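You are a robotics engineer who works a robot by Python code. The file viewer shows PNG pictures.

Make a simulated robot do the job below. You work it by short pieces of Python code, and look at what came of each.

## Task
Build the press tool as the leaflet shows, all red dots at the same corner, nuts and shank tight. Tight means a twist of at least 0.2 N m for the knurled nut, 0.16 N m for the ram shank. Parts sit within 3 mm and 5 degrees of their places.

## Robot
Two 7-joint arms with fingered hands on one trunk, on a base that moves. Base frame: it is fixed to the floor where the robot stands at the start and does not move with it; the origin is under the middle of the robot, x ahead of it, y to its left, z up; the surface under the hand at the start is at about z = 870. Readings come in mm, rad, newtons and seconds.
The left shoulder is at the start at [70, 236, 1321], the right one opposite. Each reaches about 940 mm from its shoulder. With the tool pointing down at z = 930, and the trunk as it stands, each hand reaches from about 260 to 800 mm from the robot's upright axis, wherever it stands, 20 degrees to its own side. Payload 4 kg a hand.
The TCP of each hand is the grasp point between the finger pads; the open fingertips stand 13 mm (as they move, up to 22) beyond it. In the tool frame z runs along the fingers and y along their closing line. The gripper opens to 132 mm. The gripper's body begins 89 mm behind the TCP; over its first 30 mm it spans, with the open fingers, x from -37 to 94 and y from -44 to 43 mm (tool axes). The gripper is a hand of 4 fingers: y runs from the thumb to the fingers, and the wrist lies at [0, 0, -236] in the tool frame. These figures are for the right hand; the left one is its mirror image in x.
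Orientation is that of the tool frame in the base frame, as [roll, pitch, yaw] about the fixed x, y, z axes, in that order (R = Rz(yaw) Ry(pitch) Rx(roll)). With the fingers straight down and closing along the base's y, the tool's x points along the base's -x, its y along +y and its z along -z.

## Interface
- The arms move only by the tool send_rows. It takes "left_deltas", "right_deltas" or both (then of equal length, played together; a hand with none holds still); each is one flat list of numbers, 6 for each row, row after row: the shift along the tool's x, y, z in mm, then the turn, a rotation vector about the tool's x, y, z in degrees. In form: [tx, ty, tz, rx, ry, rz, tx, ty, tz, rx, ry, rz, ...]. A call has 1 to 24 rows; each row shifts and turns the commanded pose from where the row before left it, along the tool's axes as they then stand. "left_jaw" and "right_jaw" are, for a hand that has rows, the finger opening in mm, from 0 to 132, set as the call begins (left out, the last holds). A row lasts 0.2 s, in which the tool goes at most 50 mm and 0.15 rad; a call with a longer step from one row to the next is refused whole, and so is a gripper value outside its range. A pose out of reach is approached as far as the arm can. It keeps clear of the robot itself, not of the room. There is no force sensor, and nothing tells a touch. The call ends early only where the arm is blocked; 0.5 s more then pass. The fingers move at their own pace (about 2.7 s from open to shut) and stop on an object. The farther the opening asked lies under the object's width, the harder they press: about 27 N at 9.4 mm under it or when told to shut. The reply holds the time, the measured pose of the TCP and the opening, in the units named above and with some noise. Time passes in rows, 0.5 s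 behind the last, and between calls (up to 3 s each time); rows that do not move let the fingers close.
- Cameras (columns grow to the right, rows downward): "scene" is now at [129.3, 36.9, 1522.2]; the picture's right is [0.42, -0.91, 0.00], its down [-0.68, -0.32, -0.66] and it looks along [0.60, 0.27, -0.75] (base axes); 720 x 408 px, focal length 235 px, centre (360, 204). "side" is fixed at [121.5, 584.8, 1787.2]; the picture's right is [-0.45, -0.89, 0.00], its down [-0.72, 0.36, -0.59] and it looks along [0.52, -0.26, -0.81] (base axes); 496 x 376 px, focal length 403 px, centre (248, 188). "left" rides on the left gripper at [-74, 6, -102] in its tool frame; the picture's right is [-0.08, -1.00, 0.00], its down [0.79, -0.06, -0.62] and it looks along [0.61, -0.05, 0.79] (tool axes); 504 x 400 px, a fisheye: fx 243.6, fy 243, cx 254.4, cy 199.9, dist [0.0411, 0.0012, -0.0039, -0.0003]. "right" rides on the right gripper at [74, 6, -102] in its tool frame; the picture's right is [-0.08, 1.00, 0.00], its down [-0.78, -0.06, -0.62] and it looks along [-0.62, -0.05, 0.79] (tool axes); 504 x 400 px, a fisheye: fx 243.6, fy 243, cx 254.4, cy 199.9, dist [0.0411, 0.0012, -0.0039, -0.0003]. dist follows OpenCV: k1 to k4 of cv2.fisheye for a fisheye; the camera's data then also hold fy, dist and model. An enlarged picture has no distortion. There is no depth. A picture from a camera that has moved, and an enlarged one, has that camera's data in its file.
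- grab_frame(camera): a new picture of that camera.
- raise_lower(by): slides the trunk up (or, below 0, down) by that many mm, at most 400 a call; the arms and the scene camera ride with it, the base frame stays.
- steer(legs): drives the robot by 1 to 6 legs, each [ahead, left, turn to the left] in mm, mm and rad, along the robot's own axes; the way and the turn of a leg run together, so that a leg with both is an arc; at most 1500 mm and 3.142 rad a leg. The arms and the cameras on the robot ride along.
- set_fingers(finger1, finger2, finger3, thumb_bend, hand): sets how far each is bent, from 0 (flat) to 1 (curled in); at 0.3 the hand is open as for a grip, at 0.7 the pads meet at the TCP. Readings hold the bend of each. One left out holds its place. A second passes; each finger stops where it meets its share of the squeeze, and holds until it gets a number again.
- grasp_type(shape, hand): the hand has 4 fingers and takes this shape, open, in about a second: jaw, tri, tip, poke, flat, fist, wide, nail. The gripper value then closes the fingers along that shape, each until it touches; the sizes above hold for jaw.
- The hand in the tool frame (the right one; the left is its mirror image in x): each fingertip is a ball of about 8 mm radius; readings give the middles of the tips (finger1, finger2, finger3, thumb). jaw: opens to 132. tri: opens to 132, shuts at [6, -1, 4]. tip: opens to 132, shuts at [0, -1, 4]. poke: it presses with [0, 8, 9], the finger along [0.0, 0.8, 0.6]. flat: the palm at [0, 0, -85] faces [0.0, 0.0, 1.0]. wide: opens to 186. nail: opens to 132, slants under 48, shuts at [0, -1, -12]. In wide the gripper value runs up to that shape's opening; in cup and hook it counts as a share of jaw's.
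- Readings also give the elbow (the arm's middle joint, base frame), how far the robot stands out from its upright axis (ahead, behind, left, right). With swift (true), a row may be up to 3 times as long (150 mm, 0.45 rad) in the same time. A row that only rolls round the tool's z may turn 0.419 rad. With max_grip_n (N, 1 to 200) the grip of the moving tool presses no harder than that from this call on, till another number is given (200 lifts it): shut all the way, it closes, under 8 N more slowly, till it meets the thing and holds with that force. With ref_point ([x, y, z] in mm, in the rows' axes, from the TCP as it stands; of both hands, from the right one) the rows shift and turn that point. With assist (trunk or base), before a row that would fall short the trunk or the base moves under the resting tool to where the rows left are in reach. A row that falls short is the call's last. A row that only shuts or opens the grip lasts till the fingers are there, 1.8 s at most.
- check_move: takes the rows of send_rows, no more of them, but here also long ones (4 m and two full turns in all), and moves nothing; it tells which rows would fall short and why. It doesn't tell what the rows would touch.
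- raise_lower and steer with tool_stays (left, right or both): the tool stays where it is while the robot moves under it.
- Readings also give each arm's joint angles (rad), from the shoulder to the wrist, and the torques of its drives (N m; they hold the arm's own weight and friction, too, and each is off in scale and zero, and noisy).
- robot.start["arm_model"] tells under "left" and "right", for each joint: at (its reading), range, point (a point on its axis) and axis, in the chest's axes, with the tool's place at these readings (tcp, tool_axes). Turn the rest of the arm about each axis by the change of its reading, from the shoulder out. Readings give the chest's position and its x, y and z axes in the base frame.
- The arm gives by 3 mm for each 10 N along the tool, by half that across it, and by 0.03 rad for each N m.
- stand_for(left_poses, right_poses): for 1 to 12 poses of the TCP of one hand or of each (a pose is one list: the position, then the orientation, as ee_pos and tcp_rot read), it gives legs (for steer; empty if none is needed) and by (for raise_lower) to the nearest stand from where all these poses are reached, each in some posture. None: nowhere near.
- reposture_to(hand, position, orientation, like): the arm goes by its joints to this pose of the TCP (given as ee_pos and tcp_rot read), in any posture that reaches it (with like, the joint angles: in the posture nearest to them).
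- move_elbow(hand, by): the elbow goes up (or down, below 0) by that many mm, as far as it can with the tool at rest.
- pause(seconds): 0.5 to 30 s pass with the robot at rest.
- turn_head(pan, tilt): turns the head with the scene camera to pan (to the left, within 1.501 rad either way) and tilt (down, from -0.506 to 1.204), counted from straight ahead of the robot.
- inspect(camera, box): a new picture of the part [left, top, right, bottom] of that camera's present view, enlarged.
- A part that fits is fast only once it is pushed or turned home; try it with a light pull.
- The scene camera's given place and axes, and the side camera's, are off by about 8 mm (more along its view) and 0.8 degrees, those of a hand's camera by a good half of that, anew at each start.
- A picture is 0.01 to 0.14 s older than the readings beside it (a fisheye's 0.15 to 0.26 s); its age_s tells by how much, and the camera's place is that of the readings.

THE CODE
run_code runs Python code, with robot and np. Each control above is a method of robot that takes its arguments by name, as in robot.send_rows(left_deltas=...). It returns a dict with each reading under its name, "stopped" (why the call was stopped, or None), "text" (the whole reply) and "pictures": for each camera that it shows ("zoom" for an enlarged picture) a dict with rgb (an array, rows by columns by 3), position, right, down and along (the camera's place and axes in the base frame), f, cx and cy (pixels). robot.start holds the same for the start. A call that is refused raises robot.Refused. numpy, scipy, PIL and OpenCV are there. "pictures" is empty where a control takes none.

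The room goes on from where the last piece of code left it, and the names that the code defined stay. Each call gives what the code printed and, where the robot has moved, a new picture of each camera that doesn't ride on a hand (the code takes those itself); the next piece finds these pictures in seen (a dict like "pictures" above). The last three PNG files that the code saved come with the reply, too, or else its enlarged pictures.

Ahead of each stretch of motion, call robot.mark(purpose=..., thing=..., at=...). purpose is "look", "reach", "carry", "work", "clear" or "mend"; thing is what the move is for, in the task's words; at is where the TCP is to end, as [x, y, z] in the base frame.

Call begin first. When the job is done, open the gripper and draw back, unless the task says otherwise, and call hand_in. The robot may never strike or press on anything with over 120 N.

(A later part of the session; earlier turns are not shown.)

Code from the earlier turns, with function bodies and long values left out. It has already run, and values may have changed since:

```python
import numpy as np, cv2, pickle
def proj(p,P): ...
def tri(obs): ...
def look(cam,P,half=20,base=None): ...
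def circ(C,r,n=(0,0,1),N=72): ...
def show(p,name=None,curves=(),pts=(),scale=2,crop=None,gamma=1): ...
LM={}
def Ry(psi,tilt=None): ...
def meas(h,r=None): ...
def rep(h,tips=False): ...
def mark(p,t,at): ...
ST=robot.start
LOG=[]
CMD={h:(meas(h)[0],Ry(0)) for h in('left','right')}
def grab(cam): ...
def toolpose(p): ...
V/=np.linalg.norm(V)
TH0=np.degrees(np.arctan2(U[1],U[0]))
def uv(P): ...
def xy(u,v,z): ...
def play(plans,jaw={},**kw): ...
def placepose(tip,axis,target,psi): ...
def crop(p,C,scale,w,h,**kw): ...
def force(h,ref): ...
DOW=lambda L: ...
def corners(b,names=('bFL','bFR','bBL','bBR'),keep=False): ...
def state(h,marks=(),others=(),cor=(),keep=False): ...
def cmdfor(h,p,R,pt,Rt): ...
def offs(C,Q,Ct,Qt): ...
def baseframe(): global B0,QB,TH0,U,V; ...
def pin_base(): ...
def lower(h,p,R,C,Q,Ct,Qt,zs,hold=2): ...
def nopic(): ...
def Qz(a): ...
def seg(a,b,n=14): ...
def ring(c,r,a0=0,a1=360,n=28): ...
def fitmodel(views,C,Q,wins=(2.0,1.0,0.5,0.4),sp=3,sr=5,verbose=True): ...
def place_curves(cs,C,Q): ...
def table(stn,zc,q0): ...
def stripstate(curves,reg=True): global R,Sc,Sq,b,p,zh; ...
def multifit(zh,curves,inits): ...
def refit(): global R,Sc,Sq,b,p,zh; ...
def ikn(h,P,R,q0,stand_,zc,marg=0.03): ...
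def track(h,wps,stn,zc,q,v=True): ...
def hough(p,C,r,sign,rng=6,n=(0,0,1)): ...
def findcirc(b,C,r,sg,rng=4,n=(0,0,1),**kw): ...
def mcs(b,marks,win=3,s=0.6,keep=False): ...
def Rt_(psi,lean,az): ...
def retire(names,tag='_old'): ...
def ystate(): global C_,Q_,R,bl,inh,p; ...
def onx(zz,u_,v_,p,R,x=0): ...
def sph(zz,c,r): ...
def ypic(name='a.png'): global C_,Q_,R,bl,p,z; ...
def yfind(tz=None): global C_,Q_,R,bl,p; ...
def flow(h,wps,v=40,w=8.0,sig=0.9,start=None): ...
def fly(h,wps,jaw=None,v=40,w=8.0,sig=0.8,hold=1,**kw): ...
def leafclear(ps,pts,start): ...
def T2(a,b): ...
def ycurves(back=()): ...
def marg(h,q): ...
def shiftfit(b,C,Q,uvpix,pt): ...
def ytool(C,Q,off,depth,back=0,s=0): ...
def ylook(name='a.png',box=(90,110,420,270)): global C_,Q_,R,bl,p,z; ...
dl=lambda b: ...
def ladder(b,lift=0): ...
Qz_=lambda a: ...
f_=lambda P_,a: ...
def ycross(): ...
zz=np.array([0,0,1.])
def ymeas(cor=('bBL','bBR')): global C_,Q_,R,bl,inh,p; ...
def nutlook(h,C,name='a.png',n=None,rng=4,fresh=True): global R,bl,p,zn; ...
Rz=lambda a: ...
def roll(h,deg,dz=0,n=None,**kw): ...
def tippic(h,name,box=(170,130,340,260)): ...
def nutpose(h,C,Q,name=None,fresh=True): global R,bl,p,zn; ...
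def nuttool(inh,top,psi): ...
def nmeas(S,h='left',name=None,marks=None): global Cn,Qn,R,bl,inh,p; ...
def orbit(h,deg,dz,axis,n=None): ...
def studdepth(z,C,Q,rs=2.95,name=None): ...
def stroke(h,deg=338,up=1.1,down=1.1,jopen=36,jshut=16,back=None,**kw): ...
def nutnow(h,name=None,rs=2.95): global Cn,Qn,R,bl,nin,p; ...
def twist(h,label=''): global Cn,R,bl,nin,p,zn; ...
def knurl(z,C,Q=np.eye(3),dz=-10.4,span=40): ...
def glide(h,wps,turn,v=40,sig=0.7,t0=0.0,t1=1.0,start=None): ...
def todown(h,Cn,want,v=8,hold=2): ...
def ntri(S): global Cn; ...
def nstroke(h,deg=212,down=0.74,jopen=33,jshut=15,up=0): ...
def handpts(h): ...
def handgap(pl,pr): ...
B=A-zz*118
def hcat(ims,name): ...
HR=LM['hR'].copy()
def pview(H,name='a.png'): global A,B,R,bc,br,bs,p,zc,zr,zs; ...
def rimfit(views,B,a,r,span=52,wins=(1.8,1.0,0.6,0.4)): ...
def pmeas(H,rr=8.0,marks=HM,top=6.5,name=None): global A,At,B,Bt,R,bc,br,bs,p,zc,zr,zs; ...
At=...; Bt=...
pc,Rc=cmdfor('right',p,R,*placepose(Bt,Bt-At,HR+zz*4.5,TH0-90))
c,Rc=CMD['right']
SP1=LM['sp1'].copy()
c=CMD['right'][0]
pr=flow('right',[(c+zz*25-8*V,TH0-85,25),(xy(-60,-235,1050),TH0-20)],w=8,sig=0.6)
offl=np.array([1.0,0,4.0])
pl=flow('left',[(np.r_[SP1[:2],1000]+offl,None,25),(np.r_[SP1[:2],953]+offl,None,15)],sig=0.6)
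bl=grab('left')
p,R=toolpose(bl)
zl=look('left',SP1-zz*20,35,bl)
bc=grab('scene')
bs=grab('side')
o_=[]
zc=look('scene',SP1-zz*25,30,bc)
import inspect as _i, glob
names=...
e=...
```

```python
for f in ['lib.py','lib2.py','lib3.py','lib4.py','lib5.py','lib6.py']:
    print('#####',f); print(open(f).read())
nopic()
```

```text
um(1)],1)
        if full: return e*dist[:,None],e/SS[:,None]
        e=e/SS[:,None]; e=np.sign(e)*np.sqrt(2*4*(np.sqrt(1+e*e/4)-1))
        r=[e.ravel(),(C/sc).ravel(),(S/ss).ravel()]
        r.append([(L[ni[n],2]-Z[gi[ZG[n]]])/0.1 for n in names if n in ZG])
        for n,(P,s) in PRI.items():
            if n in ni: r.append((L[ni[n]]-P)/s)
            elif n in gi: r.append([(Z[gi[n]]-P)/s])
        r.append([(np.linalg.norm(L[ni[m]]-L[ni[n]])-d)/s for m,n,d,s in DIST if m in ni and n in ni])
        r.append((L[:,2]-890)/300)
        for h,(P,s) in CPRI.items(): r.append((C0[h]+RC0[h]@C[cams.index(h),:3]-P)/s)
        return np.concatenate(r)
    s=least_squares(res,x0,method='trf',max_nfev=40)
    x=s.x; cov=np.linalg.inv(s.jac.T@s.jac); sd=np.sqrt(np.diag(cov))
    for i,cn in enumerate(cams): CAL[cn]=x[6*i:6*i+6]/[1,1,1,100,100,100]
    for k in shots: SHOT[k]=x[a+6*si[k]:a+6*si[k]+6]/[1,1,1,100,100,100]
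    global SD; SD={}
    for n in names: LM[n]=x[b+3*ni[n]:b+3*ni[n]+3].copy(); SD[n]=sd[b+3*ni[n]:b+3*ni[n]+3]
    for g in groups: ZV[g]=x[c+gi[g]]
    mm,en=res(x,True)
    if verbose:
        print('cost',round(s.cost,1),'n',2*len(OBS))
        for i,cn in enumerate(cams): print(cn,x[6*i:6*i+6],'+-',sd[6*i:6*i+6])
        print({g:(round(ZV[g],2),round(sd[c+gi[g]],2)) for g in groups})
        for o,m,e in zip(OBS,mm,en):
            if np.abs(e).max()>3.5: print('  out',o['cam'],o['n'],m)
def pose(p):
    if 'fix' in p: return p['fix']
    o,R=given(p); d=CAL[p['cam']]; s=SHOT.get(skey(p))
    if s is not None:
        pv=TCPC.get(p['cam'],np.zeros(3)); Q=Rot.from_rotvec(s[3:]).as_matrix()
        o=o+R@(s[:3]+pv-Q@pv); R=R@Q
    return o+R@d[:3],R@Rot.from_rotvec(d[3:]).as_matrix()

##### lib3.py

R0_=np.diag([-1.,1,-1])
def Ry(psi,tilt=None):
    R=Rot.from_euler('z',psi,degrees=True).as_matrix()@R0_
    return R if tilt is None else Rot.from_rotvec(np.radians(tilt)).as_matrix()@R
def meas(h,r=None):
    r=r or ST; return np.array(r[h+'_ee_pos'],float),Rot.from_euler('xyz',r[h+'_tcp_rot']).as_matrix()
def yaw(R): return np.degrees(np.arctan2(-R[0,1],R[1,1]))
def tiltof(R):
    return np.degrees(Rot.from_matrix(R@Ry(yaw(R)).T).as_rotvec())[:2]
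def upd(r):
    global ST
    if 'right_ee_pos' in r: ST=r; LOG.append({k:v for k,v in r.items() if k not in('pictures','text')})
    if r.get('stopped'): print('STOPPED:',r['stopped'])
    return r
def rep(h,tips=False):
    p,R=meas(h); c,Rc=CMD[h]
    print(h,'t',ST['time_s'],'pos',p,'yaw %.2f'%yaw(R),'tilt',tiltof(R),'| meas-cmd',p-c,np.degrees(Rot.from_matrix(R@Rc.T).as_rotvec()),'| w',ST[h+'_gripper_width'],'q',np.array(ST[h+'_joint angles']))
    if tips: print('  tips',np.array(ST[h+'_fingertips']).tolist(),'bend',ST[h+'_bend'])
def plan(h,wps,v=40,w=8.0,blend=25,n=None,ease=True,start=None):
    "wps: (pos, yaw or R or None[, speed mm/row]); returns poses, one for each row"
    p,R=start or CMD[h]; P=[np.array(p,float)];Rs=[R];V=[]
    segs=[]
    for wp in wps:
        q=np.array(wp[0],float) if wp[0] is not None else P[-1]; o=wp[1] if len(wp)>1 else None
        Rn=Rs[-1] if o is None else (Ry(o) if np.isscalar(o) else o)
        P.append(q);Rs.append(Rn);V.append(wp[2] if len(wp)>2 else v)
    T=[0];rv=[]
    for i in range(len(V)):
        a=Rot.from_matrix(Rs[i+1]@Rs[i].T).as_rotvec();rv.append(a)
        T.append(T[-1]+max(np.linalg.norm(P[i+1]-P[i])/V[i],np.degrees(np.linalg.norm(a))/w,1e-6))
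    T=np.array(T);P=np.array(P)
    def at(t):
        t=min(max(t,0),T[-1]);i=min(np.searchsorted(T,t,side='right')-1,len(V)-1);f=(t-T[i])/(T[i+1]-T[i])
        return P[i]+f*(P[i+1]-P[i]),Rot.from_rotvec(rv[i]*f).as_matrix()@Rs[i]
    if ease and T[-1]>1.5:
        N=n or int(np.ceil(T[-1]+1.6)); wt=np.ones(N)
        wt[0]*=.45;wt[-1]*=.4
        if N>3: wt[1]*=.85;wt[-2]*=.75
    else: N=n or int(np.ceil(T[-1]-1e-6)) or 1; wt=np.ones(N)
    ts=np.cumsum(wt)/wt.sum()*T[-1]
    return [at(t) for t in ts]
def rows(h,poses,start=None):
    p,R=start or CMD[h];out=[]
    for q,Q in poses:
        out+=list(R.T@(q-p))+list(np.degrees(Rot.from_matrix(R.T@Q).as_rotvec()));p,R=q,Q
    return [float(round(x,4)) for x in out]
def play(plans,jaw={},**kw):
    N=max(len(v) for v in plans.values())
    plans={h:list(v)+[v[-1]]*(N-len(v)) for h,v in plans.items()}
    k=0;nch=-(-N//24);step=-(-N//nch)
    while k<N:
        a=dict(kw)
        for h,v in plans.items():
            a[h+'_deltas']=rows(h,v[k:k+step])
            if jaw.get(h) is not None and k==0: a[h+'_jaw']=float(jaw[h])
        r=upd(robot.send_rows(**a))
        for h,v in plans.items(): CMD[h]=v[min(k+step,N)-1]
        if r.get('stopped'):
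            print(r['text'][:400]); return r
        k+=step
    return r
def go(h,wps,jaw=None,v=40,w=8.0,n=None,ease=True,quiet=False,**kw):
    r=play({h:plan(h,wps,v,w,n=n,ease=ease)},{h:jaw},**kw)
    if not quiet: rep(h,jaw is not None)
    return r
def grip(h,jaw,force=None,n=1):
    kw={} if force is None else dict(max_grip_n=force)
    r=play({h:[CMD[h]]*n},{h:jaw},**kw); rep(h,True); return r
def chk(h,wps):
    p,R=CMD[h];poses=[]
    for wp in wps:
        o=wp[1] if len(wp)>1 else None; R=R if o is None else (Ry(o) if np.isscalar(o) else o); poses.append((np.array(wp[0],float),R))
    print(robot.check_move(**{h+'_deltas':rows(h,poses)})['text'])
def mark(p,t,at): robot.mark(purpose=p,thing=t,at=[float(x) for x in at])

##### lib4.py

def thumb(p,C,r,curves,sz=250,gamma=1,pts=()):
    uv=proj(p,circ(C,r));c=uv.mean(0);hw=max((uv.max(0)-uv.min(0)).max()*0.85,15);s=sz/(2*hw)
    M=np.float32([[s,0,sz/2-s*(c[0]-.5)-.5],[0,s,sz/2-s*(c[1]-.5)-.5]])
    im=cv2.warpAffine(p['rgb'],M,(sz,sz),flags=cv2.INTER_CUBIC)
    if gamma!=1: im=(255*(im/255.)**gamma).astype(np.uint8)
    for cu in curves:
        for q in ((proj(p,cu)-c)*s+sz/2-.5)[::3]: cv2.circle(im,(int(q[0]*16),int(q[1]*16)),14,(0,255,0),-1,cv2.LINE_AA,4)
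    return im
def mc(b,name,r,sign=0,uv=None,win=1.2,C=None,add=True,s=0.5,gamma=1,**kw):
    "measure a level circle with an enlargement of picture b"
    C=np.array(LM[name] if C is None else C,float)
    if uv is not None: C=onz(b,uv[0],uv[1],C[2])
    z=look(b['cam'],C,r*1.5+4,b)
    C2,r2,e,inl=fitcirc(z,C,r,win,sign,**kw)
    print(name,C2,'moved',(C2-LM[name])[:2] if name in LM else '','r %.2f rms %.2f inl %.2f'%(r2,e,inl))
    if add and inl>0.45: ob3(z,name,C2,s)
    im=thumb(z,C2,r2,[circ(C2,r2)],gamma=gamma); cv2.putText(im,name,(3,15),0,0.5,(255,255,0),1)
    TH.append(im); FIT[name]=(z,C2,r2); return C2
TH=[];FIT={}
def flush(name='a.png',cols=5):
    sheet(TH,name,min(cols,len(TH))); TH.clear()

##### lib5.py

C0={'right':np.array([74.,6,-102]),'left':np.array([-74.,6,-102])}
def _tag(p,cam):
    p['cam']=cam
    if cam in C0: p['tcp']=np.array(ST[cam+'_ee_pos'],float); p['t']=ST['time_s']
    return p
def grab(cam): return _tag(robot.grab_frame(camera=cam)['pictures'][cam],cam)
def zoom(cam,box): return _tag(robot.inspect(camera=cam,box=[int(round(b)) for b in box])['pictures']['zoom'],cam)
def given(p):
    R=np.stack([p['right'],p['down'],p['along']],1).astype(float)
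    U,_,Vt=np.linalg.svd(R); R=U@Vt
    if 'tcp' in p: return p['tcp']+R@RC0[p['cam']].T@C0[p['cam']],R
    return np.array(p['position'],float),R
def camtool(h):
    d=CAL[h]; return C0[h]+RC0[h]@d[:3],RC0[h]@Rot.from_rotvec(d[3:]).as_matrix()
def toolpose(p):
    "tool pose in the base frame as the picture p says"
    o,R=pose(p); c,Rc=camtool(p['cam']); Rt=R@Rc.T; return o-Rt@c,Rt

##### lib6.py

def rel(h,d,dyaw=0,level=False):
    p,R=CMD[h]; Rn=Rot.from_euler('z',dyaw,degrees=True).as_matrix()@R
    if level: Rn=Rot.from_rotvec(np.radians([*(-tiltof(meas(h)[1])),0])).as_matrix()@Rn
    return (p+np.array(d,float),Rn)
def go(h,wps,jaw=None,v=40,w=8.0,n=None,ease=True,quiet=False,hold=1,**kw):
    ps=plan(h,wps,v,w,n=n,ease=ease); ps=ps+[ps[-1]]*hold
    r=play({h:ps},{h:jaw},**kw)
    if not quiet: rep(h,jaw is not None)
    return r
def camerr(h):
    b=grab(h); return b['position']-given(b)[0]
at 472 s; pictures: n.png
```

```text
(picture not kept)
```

```python
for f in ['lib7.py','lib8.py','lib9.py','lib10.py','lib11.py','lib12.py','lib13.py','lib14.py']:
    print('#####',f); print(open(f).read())
nopic()
```

```text
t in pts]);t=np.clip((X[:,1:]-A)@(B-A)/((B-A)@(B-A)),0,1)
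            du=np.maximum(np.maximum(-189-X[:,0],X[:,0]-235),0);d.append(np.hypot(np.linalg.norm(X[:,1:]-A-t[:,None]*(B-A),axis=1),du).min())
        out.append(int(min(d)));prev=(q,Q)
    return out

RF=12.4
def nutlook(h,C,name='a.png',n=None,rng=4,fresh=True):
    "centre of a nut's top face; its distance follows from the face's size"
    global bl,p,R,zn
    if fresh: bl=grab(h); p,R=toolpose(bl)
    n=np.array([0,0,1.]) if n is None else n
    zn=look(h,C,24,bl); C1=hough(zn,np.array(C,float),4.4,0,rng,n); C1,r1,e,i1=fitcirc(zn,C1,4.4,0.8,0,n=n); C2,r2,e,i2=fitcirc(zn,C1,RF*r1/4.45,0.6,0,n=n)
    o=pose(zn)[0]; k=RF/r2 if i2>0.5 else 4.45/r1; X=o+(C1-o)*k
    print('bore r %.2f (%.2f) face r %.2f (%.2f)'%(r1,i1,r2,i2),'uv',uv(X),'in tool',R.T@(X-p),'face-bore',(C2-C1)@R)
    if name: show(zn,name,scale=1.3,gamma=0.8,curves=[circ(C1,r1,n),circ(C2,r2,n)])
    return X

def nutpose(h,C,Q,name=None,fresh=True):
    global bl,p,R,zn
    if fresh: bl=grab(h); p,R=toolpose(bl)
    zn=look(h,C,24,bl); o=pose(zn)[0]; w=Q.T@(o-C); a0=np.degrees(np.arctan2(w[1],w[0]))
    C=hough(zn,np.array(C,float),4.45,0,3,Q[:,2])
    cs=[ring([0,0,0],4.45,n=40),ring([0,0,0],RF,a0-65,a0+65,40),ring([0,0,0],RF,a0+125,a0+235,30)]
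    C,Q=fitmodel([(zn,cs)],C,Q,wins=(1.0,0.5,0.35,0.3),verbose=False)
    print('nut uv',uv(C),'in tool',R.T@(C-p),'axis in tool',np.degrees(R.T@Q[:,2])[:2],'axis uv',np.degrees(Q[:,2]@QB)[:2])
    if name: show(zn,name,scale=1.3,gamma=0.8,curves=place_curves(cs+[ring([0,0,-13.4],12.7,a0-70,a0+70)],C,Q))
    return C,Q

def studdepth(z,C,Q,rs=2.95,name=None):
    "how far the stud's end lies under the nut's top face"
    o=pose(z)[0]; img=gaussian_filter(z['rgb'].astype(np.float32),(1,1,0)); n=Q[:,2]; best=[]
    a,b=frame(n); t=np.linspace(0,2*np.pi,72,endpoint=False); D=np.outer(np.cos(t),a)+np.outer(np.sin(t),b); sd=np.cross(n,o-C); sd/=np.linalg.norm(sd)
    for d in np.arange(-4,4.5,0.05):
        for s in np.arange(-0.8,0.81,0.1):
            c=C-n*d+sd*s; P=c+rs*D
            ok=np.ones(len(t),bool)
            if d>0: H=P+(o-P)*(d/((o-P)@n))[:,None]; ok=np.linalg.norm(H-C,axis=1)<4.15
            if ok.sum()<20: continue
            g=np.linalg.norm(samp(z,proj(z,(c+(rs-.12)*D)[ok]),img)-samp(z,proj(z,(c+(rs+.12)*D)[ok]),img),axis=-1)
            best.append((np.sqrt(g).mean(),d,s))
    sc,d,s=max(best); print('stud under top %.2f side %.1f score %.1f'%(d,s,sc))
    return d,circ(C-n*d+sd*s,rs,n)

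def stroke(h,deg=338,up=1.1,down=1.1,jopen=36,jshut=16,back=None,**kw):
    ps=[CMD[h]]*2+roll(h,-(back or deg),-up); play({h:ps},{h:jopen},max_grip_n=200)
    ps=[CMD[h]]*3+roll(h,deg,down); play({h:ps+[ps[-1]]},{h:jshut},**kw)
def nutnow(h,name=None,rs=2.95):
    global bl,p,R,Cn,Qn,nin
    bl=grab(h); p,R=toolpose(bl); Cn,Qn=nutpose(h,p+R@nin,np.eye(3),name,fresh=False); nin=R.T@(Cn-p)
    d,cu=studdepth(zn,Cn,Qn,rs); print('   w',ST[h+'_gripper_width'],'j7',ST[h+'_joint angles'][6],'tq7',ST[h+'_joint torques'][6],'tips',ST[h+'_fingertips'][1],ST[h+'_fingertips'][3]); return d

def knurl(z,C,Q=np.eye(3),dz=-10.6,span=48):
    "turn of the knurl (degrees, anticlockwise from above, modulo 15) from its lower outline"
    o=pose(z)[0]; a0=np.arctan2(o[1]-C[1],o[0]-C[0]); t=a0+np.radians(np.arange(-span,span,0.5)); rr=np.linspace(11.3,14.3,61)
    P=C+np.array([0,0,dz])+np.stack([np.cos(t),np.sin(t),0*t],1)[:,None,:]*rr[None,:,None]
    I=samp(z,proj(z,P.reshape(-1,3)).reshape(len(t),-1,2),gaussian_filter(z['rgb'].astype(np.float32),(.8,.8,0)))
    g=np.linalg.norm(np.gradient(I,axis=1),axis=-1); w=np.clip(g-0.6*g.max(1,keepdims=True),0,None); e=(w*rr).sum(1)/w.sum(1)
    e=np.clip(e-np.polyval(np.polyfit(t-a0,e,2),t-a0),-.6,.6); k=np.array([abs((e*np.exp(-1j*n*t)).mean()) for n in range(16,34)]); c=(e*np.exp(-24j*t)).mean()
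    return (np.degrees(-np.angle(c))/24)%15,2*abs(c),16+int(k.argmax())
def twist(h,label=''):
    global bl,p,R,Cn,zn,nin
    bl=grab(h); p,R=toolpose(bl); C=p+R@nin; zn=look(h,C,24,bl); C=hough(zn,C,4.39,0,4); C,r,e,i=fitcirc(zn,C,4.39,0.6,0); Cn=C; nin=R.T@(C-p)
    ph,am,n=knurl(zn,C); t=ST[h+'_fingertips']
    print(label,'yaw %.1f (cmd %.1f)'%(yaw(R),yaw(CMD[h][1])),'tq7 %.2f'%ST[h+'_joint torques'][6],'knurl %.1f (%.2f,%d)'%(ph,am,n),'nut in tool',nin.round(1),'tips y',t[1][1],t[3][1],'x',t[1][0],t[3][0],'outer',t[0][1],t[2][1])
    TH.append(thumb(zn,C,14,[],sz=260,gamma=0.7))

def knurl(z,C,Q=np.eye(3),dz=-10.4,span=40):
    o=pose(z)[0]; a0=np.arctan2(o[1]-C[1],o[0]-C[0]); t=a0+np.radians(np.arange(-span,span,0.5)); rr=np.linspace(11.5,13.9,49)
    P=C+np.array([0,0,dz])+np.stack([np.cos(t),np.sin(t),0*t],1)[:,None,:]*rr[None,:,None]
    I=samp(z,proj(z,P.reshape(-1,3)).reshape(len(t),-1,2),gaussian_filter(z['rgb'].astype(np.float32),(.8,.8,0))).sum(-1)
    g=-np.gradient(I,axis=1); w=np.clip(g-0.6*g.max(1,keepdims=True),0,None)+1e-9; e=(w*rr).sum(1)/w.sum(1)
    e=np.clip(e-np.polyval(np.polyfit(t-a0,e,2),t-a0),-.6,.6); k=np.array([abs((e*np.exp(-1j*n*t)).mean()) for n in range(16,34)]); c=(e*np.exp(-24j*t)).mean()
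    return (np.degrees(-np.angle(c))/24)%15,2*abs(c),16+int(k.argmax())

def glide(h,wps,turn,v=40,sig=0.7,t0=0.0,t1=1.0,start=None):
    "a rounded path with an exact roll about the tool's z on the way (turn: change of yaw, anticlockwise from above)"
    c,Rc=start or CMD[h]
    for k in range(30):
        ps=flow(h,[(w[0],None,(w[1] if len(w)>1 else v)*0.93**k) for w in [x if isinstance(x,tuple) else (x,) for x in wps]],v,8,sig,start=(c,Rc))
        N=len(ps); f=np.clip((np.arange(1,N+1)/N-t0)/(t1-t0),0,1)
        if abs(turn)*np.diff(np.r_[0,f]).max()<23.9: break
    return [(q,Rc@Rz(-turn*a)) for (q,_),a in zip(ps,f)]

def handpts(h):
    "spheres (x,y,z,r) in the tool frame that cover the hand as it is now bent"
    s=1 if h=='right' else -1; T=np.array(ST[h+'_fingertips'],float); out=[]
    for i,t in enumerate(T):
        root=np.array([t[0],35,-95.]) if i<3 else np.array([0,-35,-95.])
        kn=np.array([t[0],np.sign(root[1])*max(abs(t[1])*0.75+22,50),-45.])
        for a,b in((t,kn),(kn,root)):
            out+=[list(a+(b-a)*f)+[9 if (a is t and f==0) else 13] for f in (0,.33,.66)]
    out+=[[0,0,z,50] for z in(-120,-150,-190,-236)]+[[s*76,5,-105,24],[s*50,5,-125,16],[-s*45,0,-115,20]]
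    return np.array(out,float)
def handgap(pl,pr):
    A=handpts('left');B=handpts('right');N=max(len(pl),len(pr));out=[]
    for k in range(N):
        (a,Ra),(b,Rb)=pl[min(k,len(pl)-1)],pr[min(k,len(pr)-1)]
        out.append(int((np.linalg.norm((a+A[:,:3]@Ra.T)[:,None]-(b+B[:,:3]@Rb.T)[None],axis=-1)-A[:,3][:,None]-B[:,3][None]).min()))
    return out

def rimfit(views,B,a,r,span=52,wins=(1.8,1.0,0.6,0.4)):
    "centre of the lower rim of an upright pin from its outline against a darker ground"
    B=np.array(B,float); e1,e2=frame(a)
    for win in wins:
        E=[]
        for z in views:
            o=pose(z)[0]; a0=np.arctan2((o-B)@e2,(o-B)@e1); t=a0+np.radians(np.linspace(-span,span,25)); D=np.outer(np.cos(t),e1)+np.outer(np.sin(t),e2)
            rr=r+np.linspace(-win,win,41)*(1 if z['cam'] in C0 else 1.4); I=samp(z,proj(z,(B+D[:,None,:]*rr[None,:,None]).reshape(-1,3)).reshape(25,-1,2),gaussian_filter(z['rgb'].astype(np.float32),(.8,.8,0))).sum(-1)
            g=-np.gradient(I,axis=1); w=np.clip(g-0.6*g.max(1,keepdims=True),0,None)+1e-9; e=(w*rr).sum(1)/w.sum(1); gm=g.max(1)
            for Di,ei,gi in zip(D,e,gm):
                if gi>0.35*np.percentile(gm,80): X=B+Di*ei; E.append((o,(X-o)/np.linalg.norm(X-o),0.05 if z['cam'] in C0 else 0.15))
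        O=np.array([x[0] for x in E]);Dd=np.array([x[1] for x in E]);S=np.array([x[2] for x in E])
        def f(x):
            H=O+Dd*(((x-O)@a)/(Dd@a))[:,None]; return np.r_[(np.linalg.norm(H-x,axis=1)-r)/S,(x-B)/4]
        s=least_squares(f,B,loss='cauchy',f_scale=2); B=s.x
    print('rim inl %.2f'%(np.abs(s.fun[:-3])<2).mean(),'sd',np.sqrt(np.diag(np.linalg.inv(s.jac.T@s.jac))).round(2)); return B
at 472 s; pictures: n.png
```

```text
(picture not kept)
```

```python
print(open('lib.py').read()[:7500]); nopic()
```

```text
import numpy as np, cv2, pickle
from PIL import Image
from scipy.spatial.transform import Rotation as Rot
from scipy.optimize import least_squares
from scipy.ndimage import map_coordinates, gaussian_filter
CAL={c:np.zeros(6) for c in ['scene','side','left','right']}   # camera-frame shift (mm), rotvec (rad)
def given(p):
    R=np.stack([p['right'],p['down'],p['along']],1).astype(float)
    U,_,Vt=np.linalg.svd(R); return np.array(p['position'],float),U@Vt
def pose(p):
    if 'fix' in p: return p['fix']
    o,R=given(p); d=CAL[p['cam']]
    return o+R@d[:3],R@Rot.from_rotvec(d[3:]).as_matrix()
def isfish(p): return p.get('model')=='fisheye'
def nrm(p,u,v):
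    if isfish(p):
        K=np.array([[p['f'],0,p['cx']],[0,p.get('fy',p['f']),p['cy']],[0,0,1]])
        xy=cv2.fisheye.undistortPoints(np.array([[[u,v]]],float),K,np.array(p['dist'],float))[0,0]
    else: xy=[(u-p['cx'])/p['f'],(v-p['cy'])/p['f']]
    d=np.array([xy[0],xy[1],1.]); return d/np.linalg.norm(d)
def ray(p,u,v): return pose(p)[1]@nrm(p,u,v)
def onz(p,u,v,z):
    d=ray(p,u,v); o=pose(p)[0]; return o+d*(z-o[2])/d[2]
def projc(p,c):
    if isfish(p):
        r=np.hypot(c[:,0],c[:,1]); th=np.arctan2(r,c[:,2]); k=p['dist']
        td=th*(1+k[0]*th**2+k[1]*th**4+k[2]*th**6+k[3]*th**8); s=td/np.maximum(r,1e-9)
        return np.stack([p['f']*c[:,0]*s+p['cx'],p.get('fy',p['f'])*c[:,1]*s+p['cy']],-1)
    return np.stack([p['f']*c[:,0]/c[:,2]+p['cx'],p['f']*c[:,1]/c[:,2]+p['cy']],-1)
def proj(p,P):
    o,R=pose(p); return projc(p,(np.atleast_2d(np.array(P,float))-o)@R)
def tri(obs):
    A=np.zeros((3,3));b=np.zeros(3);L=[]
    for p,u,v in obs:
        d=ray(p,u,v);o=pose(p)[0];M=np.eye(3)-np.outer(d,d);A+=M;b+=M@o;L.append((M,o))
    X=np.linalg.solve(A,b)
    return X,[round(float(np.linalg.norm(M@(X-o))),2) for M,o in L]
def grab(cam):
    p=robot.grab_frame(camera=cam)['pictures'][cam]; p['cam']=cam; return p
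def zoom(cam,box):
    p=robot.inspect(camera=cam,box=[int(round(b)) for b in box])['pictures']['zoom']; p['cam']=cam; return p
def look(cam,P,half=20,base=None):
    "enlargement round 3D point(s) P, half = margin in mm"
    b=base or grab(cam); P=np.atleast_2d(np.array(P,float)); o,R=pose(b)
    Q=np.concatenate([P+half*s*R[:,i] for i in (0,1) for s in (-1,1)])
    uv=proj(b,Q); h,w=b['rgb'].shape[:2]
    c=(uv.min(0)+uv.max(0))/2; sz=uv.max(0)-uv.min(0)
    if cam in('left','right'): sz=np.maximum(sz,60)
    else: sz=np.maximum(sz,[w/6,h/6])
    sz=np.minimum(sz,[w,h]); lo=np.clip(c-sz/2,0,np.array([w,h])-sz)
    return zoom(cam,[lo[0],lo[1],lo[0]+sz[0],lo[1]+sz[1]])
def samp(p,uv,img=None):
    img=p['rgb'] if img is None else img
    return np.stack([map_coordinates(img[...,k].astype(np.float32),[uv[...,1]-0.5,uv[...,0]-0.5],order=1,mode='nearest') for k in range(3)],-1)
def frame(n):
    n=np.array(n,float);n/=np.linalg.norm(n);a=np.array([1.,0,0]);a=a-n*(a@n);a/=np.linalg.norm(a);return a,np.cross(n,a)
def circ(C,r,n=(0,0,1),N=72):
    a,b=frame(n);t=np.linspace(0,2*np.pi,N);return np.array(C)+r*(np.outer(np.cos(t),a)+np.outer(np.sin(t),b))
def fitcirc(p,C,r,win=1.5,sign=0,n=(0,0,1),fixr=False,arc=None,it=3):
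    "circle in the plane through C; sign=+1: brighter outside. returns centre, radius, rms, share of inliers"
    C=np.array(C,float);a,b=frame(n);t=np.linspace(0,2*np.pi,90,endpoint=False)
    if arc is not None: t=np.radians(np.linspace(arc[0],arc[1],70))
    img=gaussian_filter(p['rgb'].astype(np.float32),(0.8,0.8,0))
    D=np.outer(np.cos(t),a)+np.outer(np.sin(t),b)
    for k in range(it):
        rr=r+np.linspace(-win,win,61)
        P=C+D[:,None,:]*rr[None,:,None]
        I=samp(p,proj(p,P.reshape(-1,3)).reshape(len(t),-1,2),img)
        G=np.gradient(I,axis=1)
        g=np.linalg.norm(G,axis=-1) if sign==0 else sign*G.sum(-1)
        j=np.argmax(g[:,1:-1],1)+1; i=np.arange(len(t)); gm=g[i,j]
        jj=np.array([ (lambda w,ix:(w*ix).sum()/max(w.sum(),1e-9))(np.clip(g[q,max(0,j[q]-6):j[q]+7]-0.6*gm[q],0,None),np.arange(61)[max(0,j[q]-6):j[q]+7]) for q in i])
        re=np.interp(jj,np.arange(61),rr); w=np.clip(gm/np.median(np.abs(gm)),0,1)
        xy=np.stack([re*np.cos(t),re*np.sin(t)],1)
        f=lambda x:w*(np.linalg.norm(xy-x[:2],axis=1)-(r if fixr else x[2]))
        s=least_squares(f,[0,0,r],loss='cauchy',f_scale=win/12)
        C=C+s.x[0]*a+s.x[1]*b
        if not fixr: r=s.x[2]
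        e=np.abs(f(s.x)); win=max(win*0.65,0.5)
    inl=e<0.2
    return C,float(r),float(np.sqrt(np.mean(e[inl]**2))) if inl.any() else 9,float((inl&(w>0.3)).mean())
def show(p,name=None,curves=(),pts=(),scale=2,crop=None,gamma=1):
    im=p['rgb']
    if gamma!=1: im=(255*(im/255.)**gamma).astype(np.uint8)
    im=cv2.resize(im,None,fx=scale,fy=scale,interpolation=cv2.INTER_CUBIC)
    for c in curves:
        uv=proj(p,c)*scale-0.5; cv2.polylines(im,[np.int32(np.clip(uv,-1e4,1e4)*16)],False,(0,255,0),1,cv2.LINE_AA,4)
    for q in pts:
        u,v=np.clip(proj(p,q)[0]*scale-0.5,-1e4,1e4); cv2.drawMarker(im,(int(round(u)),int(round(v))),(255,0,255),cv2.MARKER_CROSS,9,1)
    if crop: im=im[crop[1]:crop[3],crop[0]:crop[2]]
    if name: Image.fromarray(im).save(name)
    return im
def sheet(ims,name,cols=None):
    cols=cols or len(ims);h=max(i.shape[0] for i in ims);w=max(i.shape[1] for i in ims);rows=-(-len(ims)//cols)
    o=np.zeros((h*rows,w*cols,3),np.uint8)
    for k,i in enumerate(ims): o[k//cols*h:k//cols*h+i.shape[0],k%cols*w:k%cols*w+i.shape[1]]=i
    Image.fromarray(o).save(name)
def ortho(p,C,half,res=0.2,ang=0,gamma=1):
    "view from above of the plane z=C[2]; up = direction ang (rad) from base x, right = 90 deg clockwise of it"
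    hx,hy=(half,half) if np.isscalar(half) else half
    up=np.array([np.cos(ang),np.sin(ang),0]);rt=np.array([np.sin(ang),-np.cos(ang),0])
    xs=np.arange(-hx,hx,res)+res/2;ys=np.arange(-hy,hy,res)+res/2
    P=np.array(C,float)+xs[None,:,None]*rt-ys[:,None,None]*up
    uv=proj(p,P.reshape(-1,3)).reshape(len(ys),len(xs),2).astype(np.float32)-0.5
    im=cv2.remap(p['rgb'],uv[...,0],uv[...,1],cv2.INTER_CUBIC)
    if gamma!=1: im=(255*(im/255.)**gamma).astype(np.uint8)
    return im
at 472 s; pictures: n.png
```

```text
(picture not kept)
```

```python
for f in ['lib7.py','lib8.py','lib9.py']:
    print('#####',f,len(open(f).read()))
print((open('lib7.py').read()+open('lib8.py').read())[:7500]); nopic()
```

```text
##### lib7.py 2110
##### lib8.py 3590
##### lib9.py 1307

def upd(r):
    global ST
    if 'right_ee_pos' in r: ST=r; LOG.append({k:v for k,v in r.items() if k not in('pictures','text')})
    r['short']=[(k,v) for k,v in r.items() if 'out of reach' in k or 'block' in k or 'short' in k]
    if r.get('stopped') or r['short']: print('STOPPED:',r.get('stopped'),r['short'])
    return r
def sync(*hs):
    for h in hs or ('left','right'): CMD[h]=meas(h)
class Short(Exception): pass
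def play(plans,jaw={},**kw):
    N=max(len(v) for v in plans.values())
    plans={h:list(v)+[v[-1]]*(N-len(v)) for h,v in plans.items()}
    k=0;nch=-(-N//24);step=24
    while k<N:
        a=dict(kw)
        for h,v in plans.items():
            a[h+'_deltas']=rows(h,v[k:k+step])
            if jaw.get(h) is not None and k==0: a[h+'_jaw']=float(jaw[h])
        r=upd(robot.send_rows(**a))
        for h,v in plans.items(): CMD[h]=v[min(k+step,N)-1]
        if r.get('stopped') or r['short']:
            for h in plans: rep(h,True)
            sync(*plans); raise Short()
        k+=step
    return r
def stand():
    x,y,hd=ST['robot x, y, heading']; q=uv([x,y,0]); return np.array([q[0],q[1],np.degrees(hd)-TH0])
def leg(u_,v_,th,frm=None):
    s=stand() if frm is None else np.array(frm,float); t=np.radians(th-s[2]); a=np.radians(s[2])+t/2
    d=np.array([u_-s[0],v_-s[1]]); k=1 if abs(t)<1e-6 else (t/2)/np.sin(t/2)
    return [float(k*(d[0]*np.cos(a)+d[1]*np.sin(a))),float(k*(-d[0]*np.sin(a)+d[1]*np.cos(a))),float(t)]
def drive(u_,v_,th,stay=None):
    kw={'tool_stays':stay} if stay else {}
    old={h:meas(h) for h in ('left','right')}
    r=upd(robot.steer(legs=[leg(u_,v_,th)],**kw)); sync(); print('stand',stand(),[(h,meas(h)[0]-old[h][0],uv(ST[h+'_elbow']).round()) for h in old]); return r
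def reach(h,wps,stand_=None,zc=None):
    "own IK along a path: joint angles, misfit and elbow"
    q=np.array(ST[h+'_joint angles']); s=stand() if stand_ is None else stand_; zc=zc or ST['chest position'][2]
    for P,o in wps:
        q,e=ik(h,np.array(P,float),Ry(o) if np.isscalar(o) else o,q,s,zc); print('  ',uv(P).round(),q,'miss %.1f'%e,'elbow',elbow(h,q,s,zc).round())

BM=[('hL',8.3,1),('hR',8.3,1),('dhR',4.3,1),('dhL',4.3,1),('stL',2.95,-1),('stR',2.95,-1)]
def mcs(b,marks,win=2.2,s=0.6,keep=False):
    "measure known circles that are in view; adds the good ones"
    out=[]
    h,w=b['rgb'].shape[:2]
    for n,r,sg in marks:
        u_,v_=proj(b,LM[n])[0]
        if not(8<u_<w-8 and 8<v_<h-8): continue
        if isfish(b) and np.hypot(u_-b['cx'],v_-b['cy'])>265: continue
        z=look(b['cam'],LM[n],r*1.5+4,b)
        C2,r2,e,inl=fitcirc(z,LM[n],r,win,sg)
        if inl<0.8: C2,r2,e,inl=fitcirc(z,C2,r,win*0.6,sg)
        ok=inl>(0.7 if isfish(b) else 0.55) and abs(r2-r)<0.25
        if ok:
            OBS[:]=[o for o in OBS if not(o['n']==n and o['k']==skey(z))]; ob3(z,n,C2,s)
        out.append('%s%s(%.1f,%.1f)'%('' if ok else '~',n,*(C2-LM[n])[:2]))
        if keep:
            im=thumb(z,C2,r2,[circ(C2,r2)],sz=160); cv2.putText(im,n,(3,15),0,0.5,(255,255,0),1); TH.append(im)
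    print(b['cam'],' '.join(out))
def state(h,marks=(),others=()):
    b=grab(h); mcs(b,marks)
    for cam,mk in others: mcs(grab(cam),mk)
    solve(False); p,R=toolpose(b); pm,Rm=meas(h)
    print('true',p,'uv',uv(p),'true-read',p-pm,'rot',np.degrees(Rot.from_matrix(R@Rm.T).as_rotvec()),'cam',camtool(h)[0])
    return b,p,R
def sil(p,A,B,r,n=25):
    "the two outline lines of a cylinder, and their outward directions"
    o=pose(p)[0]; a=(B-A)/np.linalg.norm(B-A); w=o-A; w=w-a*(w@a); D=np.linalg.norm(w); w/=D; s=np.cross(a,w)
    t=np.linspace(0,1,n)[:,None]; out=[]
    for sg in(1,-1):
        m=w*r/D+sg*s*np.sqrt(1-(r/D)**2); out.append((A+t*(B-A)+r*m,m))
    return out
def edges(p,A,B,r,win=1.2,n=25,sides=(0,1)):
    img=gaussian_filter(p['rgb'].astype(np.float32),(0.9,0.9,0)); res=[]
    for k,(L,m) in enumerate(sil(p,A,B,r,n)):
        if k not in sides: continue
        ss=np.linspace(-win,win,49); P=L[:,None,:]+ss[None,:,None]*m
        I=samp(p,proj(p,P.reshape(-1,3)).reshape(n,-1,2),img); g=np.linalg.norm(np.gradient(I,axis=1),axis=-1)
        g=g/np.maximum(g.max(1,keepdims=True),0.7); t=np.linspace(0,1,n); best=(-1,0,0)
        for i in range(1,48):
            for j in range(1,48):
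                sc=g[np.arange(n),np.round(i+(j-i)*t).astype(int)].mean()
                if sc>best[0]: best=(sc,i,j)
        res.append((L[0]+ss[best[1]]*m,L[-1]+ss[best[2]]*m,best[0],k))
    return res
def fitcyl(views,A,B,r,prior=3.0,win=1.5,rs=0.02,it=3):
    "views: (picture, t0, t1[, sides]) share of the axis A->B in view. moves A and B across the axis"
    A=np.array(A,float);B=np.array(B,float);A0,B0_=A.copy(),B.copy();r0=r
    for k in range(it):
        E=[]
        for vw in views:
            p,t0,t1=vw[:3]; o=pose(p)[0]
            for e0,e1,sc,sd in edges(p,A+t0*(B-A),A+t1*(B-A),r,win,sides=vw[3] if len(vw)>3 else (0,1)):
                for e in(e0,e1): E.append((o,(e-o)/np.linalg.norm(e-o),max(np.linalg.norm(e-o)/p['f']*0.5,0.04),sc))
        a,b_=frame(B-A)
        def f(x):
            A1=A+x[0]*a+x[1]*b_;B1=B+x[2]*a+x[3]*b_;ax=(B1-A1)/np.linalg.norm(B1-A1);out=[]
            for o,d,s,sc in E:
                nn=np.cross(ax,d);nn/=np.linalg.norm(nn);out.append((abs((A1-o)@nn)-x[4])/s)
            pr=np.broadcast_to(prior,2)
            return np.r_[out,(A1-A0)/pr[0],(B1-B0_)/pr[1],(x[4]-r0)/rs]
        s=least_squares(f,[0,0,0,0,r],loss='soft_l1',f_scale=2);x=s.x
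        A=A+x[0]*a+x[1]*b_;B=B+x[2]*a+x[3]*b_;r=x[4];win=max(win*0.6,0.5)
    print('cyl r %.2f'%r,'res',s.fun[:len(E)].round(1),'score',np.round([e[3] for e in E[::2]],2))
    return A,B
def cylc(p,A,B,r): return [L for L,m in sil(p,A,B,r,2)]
at 472 s; pictures: n.png
```

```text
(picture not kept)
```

```python
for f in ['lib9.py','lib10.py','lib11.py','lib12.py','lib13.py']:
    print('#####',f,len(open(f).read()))
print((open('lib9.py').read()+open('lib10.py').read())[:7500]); nopic()
```

```text
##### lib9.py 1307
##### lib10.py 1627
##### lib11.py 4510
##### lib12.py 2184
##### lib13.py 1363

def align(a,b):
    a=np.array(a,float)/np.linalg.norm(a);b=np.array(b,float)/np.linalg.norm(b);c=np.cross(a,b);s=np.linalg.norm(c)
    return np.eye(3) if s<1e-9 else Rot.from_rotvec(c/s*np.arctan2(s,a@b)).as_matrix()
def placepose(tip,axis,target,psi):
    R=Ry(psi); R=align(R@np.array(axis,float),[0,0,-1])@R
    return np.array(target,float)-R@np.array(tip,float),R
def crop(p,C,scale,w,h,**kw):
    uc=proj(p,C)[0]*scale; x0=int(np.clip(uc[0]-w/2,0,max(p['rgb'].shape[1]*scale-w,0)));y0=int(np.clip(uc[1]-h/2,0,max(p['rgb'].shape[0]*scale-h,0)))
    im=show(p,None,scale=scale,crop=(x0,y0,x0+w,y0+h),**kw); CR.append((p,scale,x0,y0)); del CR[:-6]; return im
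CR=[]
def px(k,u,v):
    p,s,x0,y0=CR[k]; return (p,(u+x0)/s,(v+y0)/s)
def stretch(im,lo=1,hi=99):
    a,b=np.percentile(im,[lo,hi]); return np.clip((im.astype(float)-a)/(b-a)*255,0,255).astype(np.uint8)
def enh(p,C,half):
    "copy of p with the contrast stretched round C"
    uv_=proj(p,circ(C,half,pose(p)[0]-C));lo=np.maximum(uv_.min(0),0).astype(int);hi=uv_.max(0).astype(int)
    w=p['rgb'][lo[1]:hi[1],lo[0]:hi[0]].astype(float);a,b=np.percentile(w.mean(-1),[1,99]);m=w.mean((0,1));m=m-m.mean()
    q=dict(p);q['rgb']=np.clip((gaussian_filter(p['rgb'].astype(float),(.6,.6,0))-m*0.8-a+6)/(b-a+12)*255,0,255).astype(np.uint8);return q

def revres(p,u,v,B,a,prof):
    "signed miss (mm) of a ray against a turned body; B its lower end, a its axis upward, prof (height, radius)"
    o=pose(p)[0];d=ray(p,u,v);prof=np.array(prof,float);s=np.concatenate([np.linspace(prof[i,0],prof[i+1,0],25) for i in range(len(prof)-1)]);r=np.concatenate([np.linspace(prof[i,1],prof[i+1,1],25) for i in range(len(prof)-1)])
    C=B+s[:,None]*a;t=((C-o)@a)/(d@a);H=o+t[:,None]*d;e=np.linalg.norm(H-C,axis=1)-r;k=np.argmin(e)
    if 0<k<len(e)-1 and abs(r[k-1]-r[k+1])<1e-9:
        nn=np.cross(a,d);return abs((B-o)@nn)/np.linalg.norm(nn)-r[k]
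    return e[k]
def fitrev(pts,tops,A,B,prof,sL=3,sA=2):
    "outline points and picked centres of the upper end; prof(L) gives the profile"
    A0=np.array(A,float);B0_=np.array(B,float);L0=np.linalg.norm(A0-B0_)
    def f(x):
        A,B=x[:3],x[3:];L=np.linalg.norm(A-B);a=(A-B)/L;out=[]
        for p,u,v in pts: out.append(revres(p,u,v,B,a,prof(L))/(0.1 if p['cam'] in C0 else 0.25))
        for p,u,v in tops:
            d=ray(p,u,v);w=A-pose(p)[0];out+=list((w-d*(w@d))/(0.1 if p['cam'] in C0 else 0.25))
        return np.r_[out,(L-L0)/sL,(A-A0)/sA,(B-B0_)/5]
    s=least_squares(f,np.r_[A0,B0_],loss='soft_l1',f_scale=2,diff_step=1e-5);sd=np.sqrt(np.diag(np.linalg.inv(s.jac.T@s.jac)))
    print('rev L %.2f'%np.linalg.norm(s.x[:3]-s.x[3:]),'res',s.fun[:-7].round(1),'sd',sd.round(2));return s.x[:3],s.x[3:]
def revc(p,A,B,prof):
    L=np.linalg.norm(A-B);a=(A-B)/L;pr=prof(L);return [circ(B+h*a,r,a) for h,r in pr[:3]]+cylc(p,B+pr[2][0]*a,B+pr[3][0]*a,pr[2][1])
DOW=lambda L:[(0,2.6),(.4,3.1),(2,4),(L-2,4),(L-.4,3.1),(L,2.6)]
at 472 s; pictures: n.png
```

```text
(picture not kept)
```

```python
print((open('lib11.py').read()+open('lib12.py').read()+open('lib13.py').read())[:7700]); nopic()
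```

```text
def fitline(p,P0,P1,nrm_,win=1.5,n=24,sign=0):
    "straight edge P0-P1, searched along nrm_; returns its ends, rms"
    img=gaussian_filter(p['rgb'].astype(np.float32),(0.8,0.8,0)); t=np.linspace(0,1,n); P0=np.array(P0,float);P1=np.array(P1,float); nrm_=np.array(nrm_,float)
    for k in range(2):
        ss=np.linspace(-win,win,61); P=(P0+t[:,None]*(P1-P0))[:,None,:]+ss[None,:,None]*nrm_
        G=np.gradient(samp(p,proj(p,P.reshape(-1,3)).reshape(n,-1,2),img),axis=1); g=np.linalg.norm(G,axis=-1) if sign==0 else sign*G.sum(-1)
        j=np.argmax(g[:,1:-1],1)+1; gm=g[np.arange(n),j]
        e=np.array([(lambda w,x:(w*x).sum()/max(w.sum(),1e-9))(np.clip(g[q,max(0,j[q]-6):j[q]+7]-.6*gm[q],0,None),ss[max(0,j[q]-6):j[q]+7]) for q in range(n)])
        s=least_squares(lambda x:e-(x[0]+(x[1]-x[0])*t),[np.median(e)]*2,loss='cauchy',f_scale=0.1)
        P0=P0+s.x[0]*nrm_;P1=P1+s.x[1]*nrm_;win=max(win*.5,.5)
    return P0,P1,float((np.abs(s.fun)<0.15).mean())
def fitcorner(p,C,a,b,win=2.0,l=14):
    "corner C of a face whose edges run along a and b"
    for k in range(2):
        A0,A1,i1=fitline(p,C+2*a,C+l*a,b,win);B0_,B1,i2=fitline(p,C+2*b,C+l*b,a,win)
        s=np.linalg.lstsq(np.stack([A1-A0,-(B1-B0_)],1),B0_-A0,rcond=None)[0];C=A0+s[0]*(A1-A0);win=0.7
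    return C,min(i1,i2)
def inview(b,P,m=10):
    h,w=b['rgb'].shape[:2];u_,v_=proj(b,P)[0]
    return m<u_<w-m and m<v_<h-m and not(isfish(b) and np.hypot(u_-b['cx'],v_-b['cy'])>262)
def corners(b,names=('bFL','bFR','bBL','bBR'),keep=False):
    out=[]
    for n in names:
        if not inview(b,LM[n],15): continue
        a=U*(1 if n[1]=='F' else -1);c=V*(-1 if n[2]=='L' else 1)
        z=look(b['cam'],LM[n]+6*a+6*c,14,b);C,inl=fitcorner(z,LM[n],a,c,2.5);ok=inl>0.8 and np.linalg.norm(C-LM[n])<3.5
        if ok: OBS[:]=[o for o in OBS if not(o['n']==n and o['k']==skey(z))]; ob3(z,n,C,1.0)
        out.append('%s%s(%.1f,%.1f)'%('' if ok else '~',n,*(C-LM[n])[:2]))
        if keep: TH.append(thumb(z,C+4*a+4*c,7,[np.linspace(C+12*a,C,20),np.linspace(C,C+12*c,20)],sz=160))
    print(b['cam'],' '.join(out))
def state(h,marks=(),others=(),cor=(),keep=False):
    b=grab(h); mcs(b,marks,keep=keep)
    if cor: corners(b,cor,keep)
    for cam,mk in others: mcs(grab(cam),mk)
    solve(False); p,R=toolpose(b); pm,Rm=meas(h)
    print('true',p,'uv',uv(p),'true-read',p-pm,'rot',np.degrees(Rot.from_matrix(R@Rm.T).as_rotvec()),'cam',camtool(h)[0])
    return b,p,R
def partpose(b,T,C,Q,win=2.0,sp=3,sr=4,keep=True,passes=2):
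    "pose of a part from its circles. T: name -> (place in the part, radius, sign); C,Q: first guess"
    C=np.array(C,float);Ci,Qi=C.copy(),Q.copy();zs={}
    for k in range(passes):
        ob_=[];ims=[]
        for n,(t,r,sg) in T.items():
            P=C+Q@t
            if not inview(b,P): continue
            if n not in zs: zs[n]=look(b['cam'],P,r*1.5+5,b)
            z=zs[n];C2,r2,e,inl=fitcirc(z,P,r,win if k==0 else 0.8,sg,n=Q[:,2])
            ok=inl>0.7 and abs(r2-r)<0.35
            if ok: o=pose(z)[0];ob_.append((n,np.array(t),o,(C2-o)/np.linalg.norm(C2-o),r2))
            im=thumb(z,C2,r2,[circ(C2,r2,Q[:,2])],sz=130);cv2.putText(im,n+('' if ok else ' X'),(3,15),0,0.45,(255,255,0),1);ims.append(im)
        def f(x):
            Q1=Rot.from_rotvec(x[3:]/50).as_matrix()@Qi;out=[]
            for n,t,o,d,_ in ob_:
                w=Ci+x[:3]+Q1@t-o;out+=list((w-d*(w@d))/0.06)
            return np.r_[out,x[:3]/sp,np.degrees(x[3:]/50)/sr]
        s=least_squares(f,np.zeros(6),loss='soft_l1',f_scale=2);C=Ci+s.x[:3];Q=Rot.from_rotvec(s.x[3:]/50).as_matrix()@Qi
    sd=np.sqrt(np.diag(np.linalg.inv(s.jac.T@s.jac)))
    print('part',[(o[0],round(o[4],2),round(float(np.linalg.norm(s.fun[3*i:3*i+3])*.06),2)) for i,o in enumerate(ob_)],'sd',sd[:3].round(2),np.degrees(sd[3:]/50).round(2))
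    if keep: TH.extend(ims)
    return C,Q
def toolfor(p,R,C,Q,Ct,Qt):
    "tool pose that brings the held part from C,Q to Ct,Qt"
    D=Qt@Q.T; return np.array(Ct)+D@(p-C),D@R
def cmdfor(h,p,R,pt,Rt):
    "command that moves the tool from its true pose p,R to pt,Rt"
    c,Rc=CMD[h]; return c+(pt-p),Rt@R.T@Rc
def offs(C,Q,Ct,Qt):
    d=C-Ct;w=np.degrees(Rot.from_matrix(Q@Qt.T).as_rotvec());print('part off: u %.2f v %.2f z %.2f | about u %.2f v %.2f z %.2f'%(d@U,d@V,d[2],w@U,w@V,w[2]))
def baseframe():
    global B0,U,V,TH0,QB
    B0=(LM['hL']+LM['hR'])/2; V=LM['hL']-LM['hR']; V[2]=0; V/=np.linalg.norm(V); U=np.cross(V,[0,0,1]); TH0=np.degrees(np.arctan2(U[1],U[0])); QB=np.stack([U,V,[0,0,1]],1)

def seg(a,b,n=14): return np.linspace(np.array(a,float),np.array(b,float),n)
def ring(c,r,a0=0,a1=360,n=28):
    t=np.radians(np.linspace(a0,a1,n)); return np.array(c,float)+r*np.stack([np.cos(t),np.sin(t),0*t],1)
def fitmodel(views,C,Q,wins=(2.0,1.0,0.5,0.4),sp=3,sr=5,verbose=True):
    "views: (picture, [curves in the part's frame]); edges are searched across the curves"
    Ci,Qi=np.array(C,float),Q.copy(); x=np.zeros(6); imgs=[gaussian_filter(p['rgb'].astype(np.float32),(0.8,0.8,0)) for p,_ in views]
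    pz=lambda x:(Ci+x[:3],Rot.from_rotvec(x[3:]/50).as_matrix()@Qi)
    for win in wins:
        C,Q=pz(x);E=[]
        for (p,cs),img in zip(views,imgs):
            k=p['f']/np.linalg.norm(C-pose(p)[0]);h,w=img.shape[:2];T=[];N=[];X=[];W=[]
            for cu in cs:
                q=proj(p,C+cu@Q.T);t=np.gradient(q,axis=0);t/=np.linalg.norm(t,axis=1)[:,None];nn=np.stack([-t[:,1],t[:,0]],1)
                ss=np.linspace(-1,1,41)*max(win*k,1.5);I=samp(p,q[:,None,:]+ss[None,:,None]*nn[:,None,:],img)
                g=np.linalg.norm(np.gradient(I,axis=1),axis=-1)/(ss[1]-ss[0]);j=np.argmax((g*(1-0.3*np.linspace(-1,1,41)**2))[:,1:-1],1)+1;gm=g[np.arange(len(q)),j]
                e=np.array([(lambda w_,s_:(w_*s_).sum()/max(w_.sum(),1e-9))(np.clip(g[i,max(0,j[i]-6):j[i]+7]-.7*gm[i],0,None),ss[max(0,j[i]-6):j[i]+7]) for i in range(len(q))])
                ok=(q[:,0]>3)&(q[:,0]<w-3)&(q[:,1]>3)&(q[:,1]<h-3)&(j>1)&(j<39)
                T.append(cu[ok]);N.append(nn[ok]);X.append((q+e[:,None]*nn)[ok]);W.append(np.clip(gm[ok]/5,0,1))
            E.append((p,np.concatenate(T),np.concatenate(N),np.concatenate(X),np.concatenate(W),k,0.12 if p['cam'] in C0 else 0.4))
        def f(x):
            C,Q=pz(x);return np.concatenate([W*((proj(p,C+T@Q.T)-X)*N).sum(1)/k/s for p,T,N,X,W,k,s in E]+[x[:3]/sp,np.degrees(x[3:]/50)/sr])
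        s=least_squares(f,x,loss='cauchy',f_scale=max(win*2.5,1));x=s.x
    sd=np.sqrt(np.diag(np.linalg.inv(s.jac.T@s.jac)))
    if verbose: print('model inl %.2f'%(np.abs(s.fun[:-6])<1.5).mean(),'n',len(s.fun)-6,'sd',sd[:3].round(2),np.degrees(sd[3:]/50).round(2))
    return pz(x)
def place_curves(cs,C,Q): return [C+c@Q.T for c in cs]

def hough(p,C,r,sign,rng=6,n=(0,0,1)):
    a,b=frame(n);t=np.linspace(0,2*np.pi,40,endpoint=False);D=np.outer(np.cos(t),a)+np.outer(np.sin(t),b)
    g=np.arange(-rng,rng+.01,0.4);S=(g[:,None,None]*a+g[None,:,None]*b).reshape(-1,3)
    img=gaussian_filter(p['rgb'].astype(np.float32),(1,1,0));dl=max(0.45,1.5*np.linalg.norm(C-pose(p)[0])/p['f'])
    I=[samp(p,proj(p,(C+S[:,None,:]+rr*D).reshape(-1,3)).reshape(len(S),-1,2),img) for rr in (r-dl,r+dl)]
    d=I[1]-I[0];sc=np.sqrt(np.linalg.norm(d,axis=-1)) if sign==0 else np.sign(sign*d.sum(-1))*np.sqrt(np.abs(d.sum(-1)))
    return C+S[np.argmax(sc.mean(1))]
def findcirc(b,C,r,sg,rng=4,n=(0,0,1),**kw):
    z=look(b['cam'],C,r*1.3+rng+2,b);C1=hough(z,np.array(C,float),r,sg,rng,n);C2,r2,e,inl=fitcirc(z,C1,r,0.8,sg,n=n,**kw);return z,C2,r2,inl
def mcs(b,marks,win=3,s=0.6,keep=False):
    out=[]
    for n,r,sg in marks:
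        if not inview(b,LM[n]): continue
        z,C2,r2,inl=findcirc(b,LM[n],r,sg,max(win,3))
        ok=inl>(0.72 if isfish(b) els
at 472 s; pictures: n.png
```

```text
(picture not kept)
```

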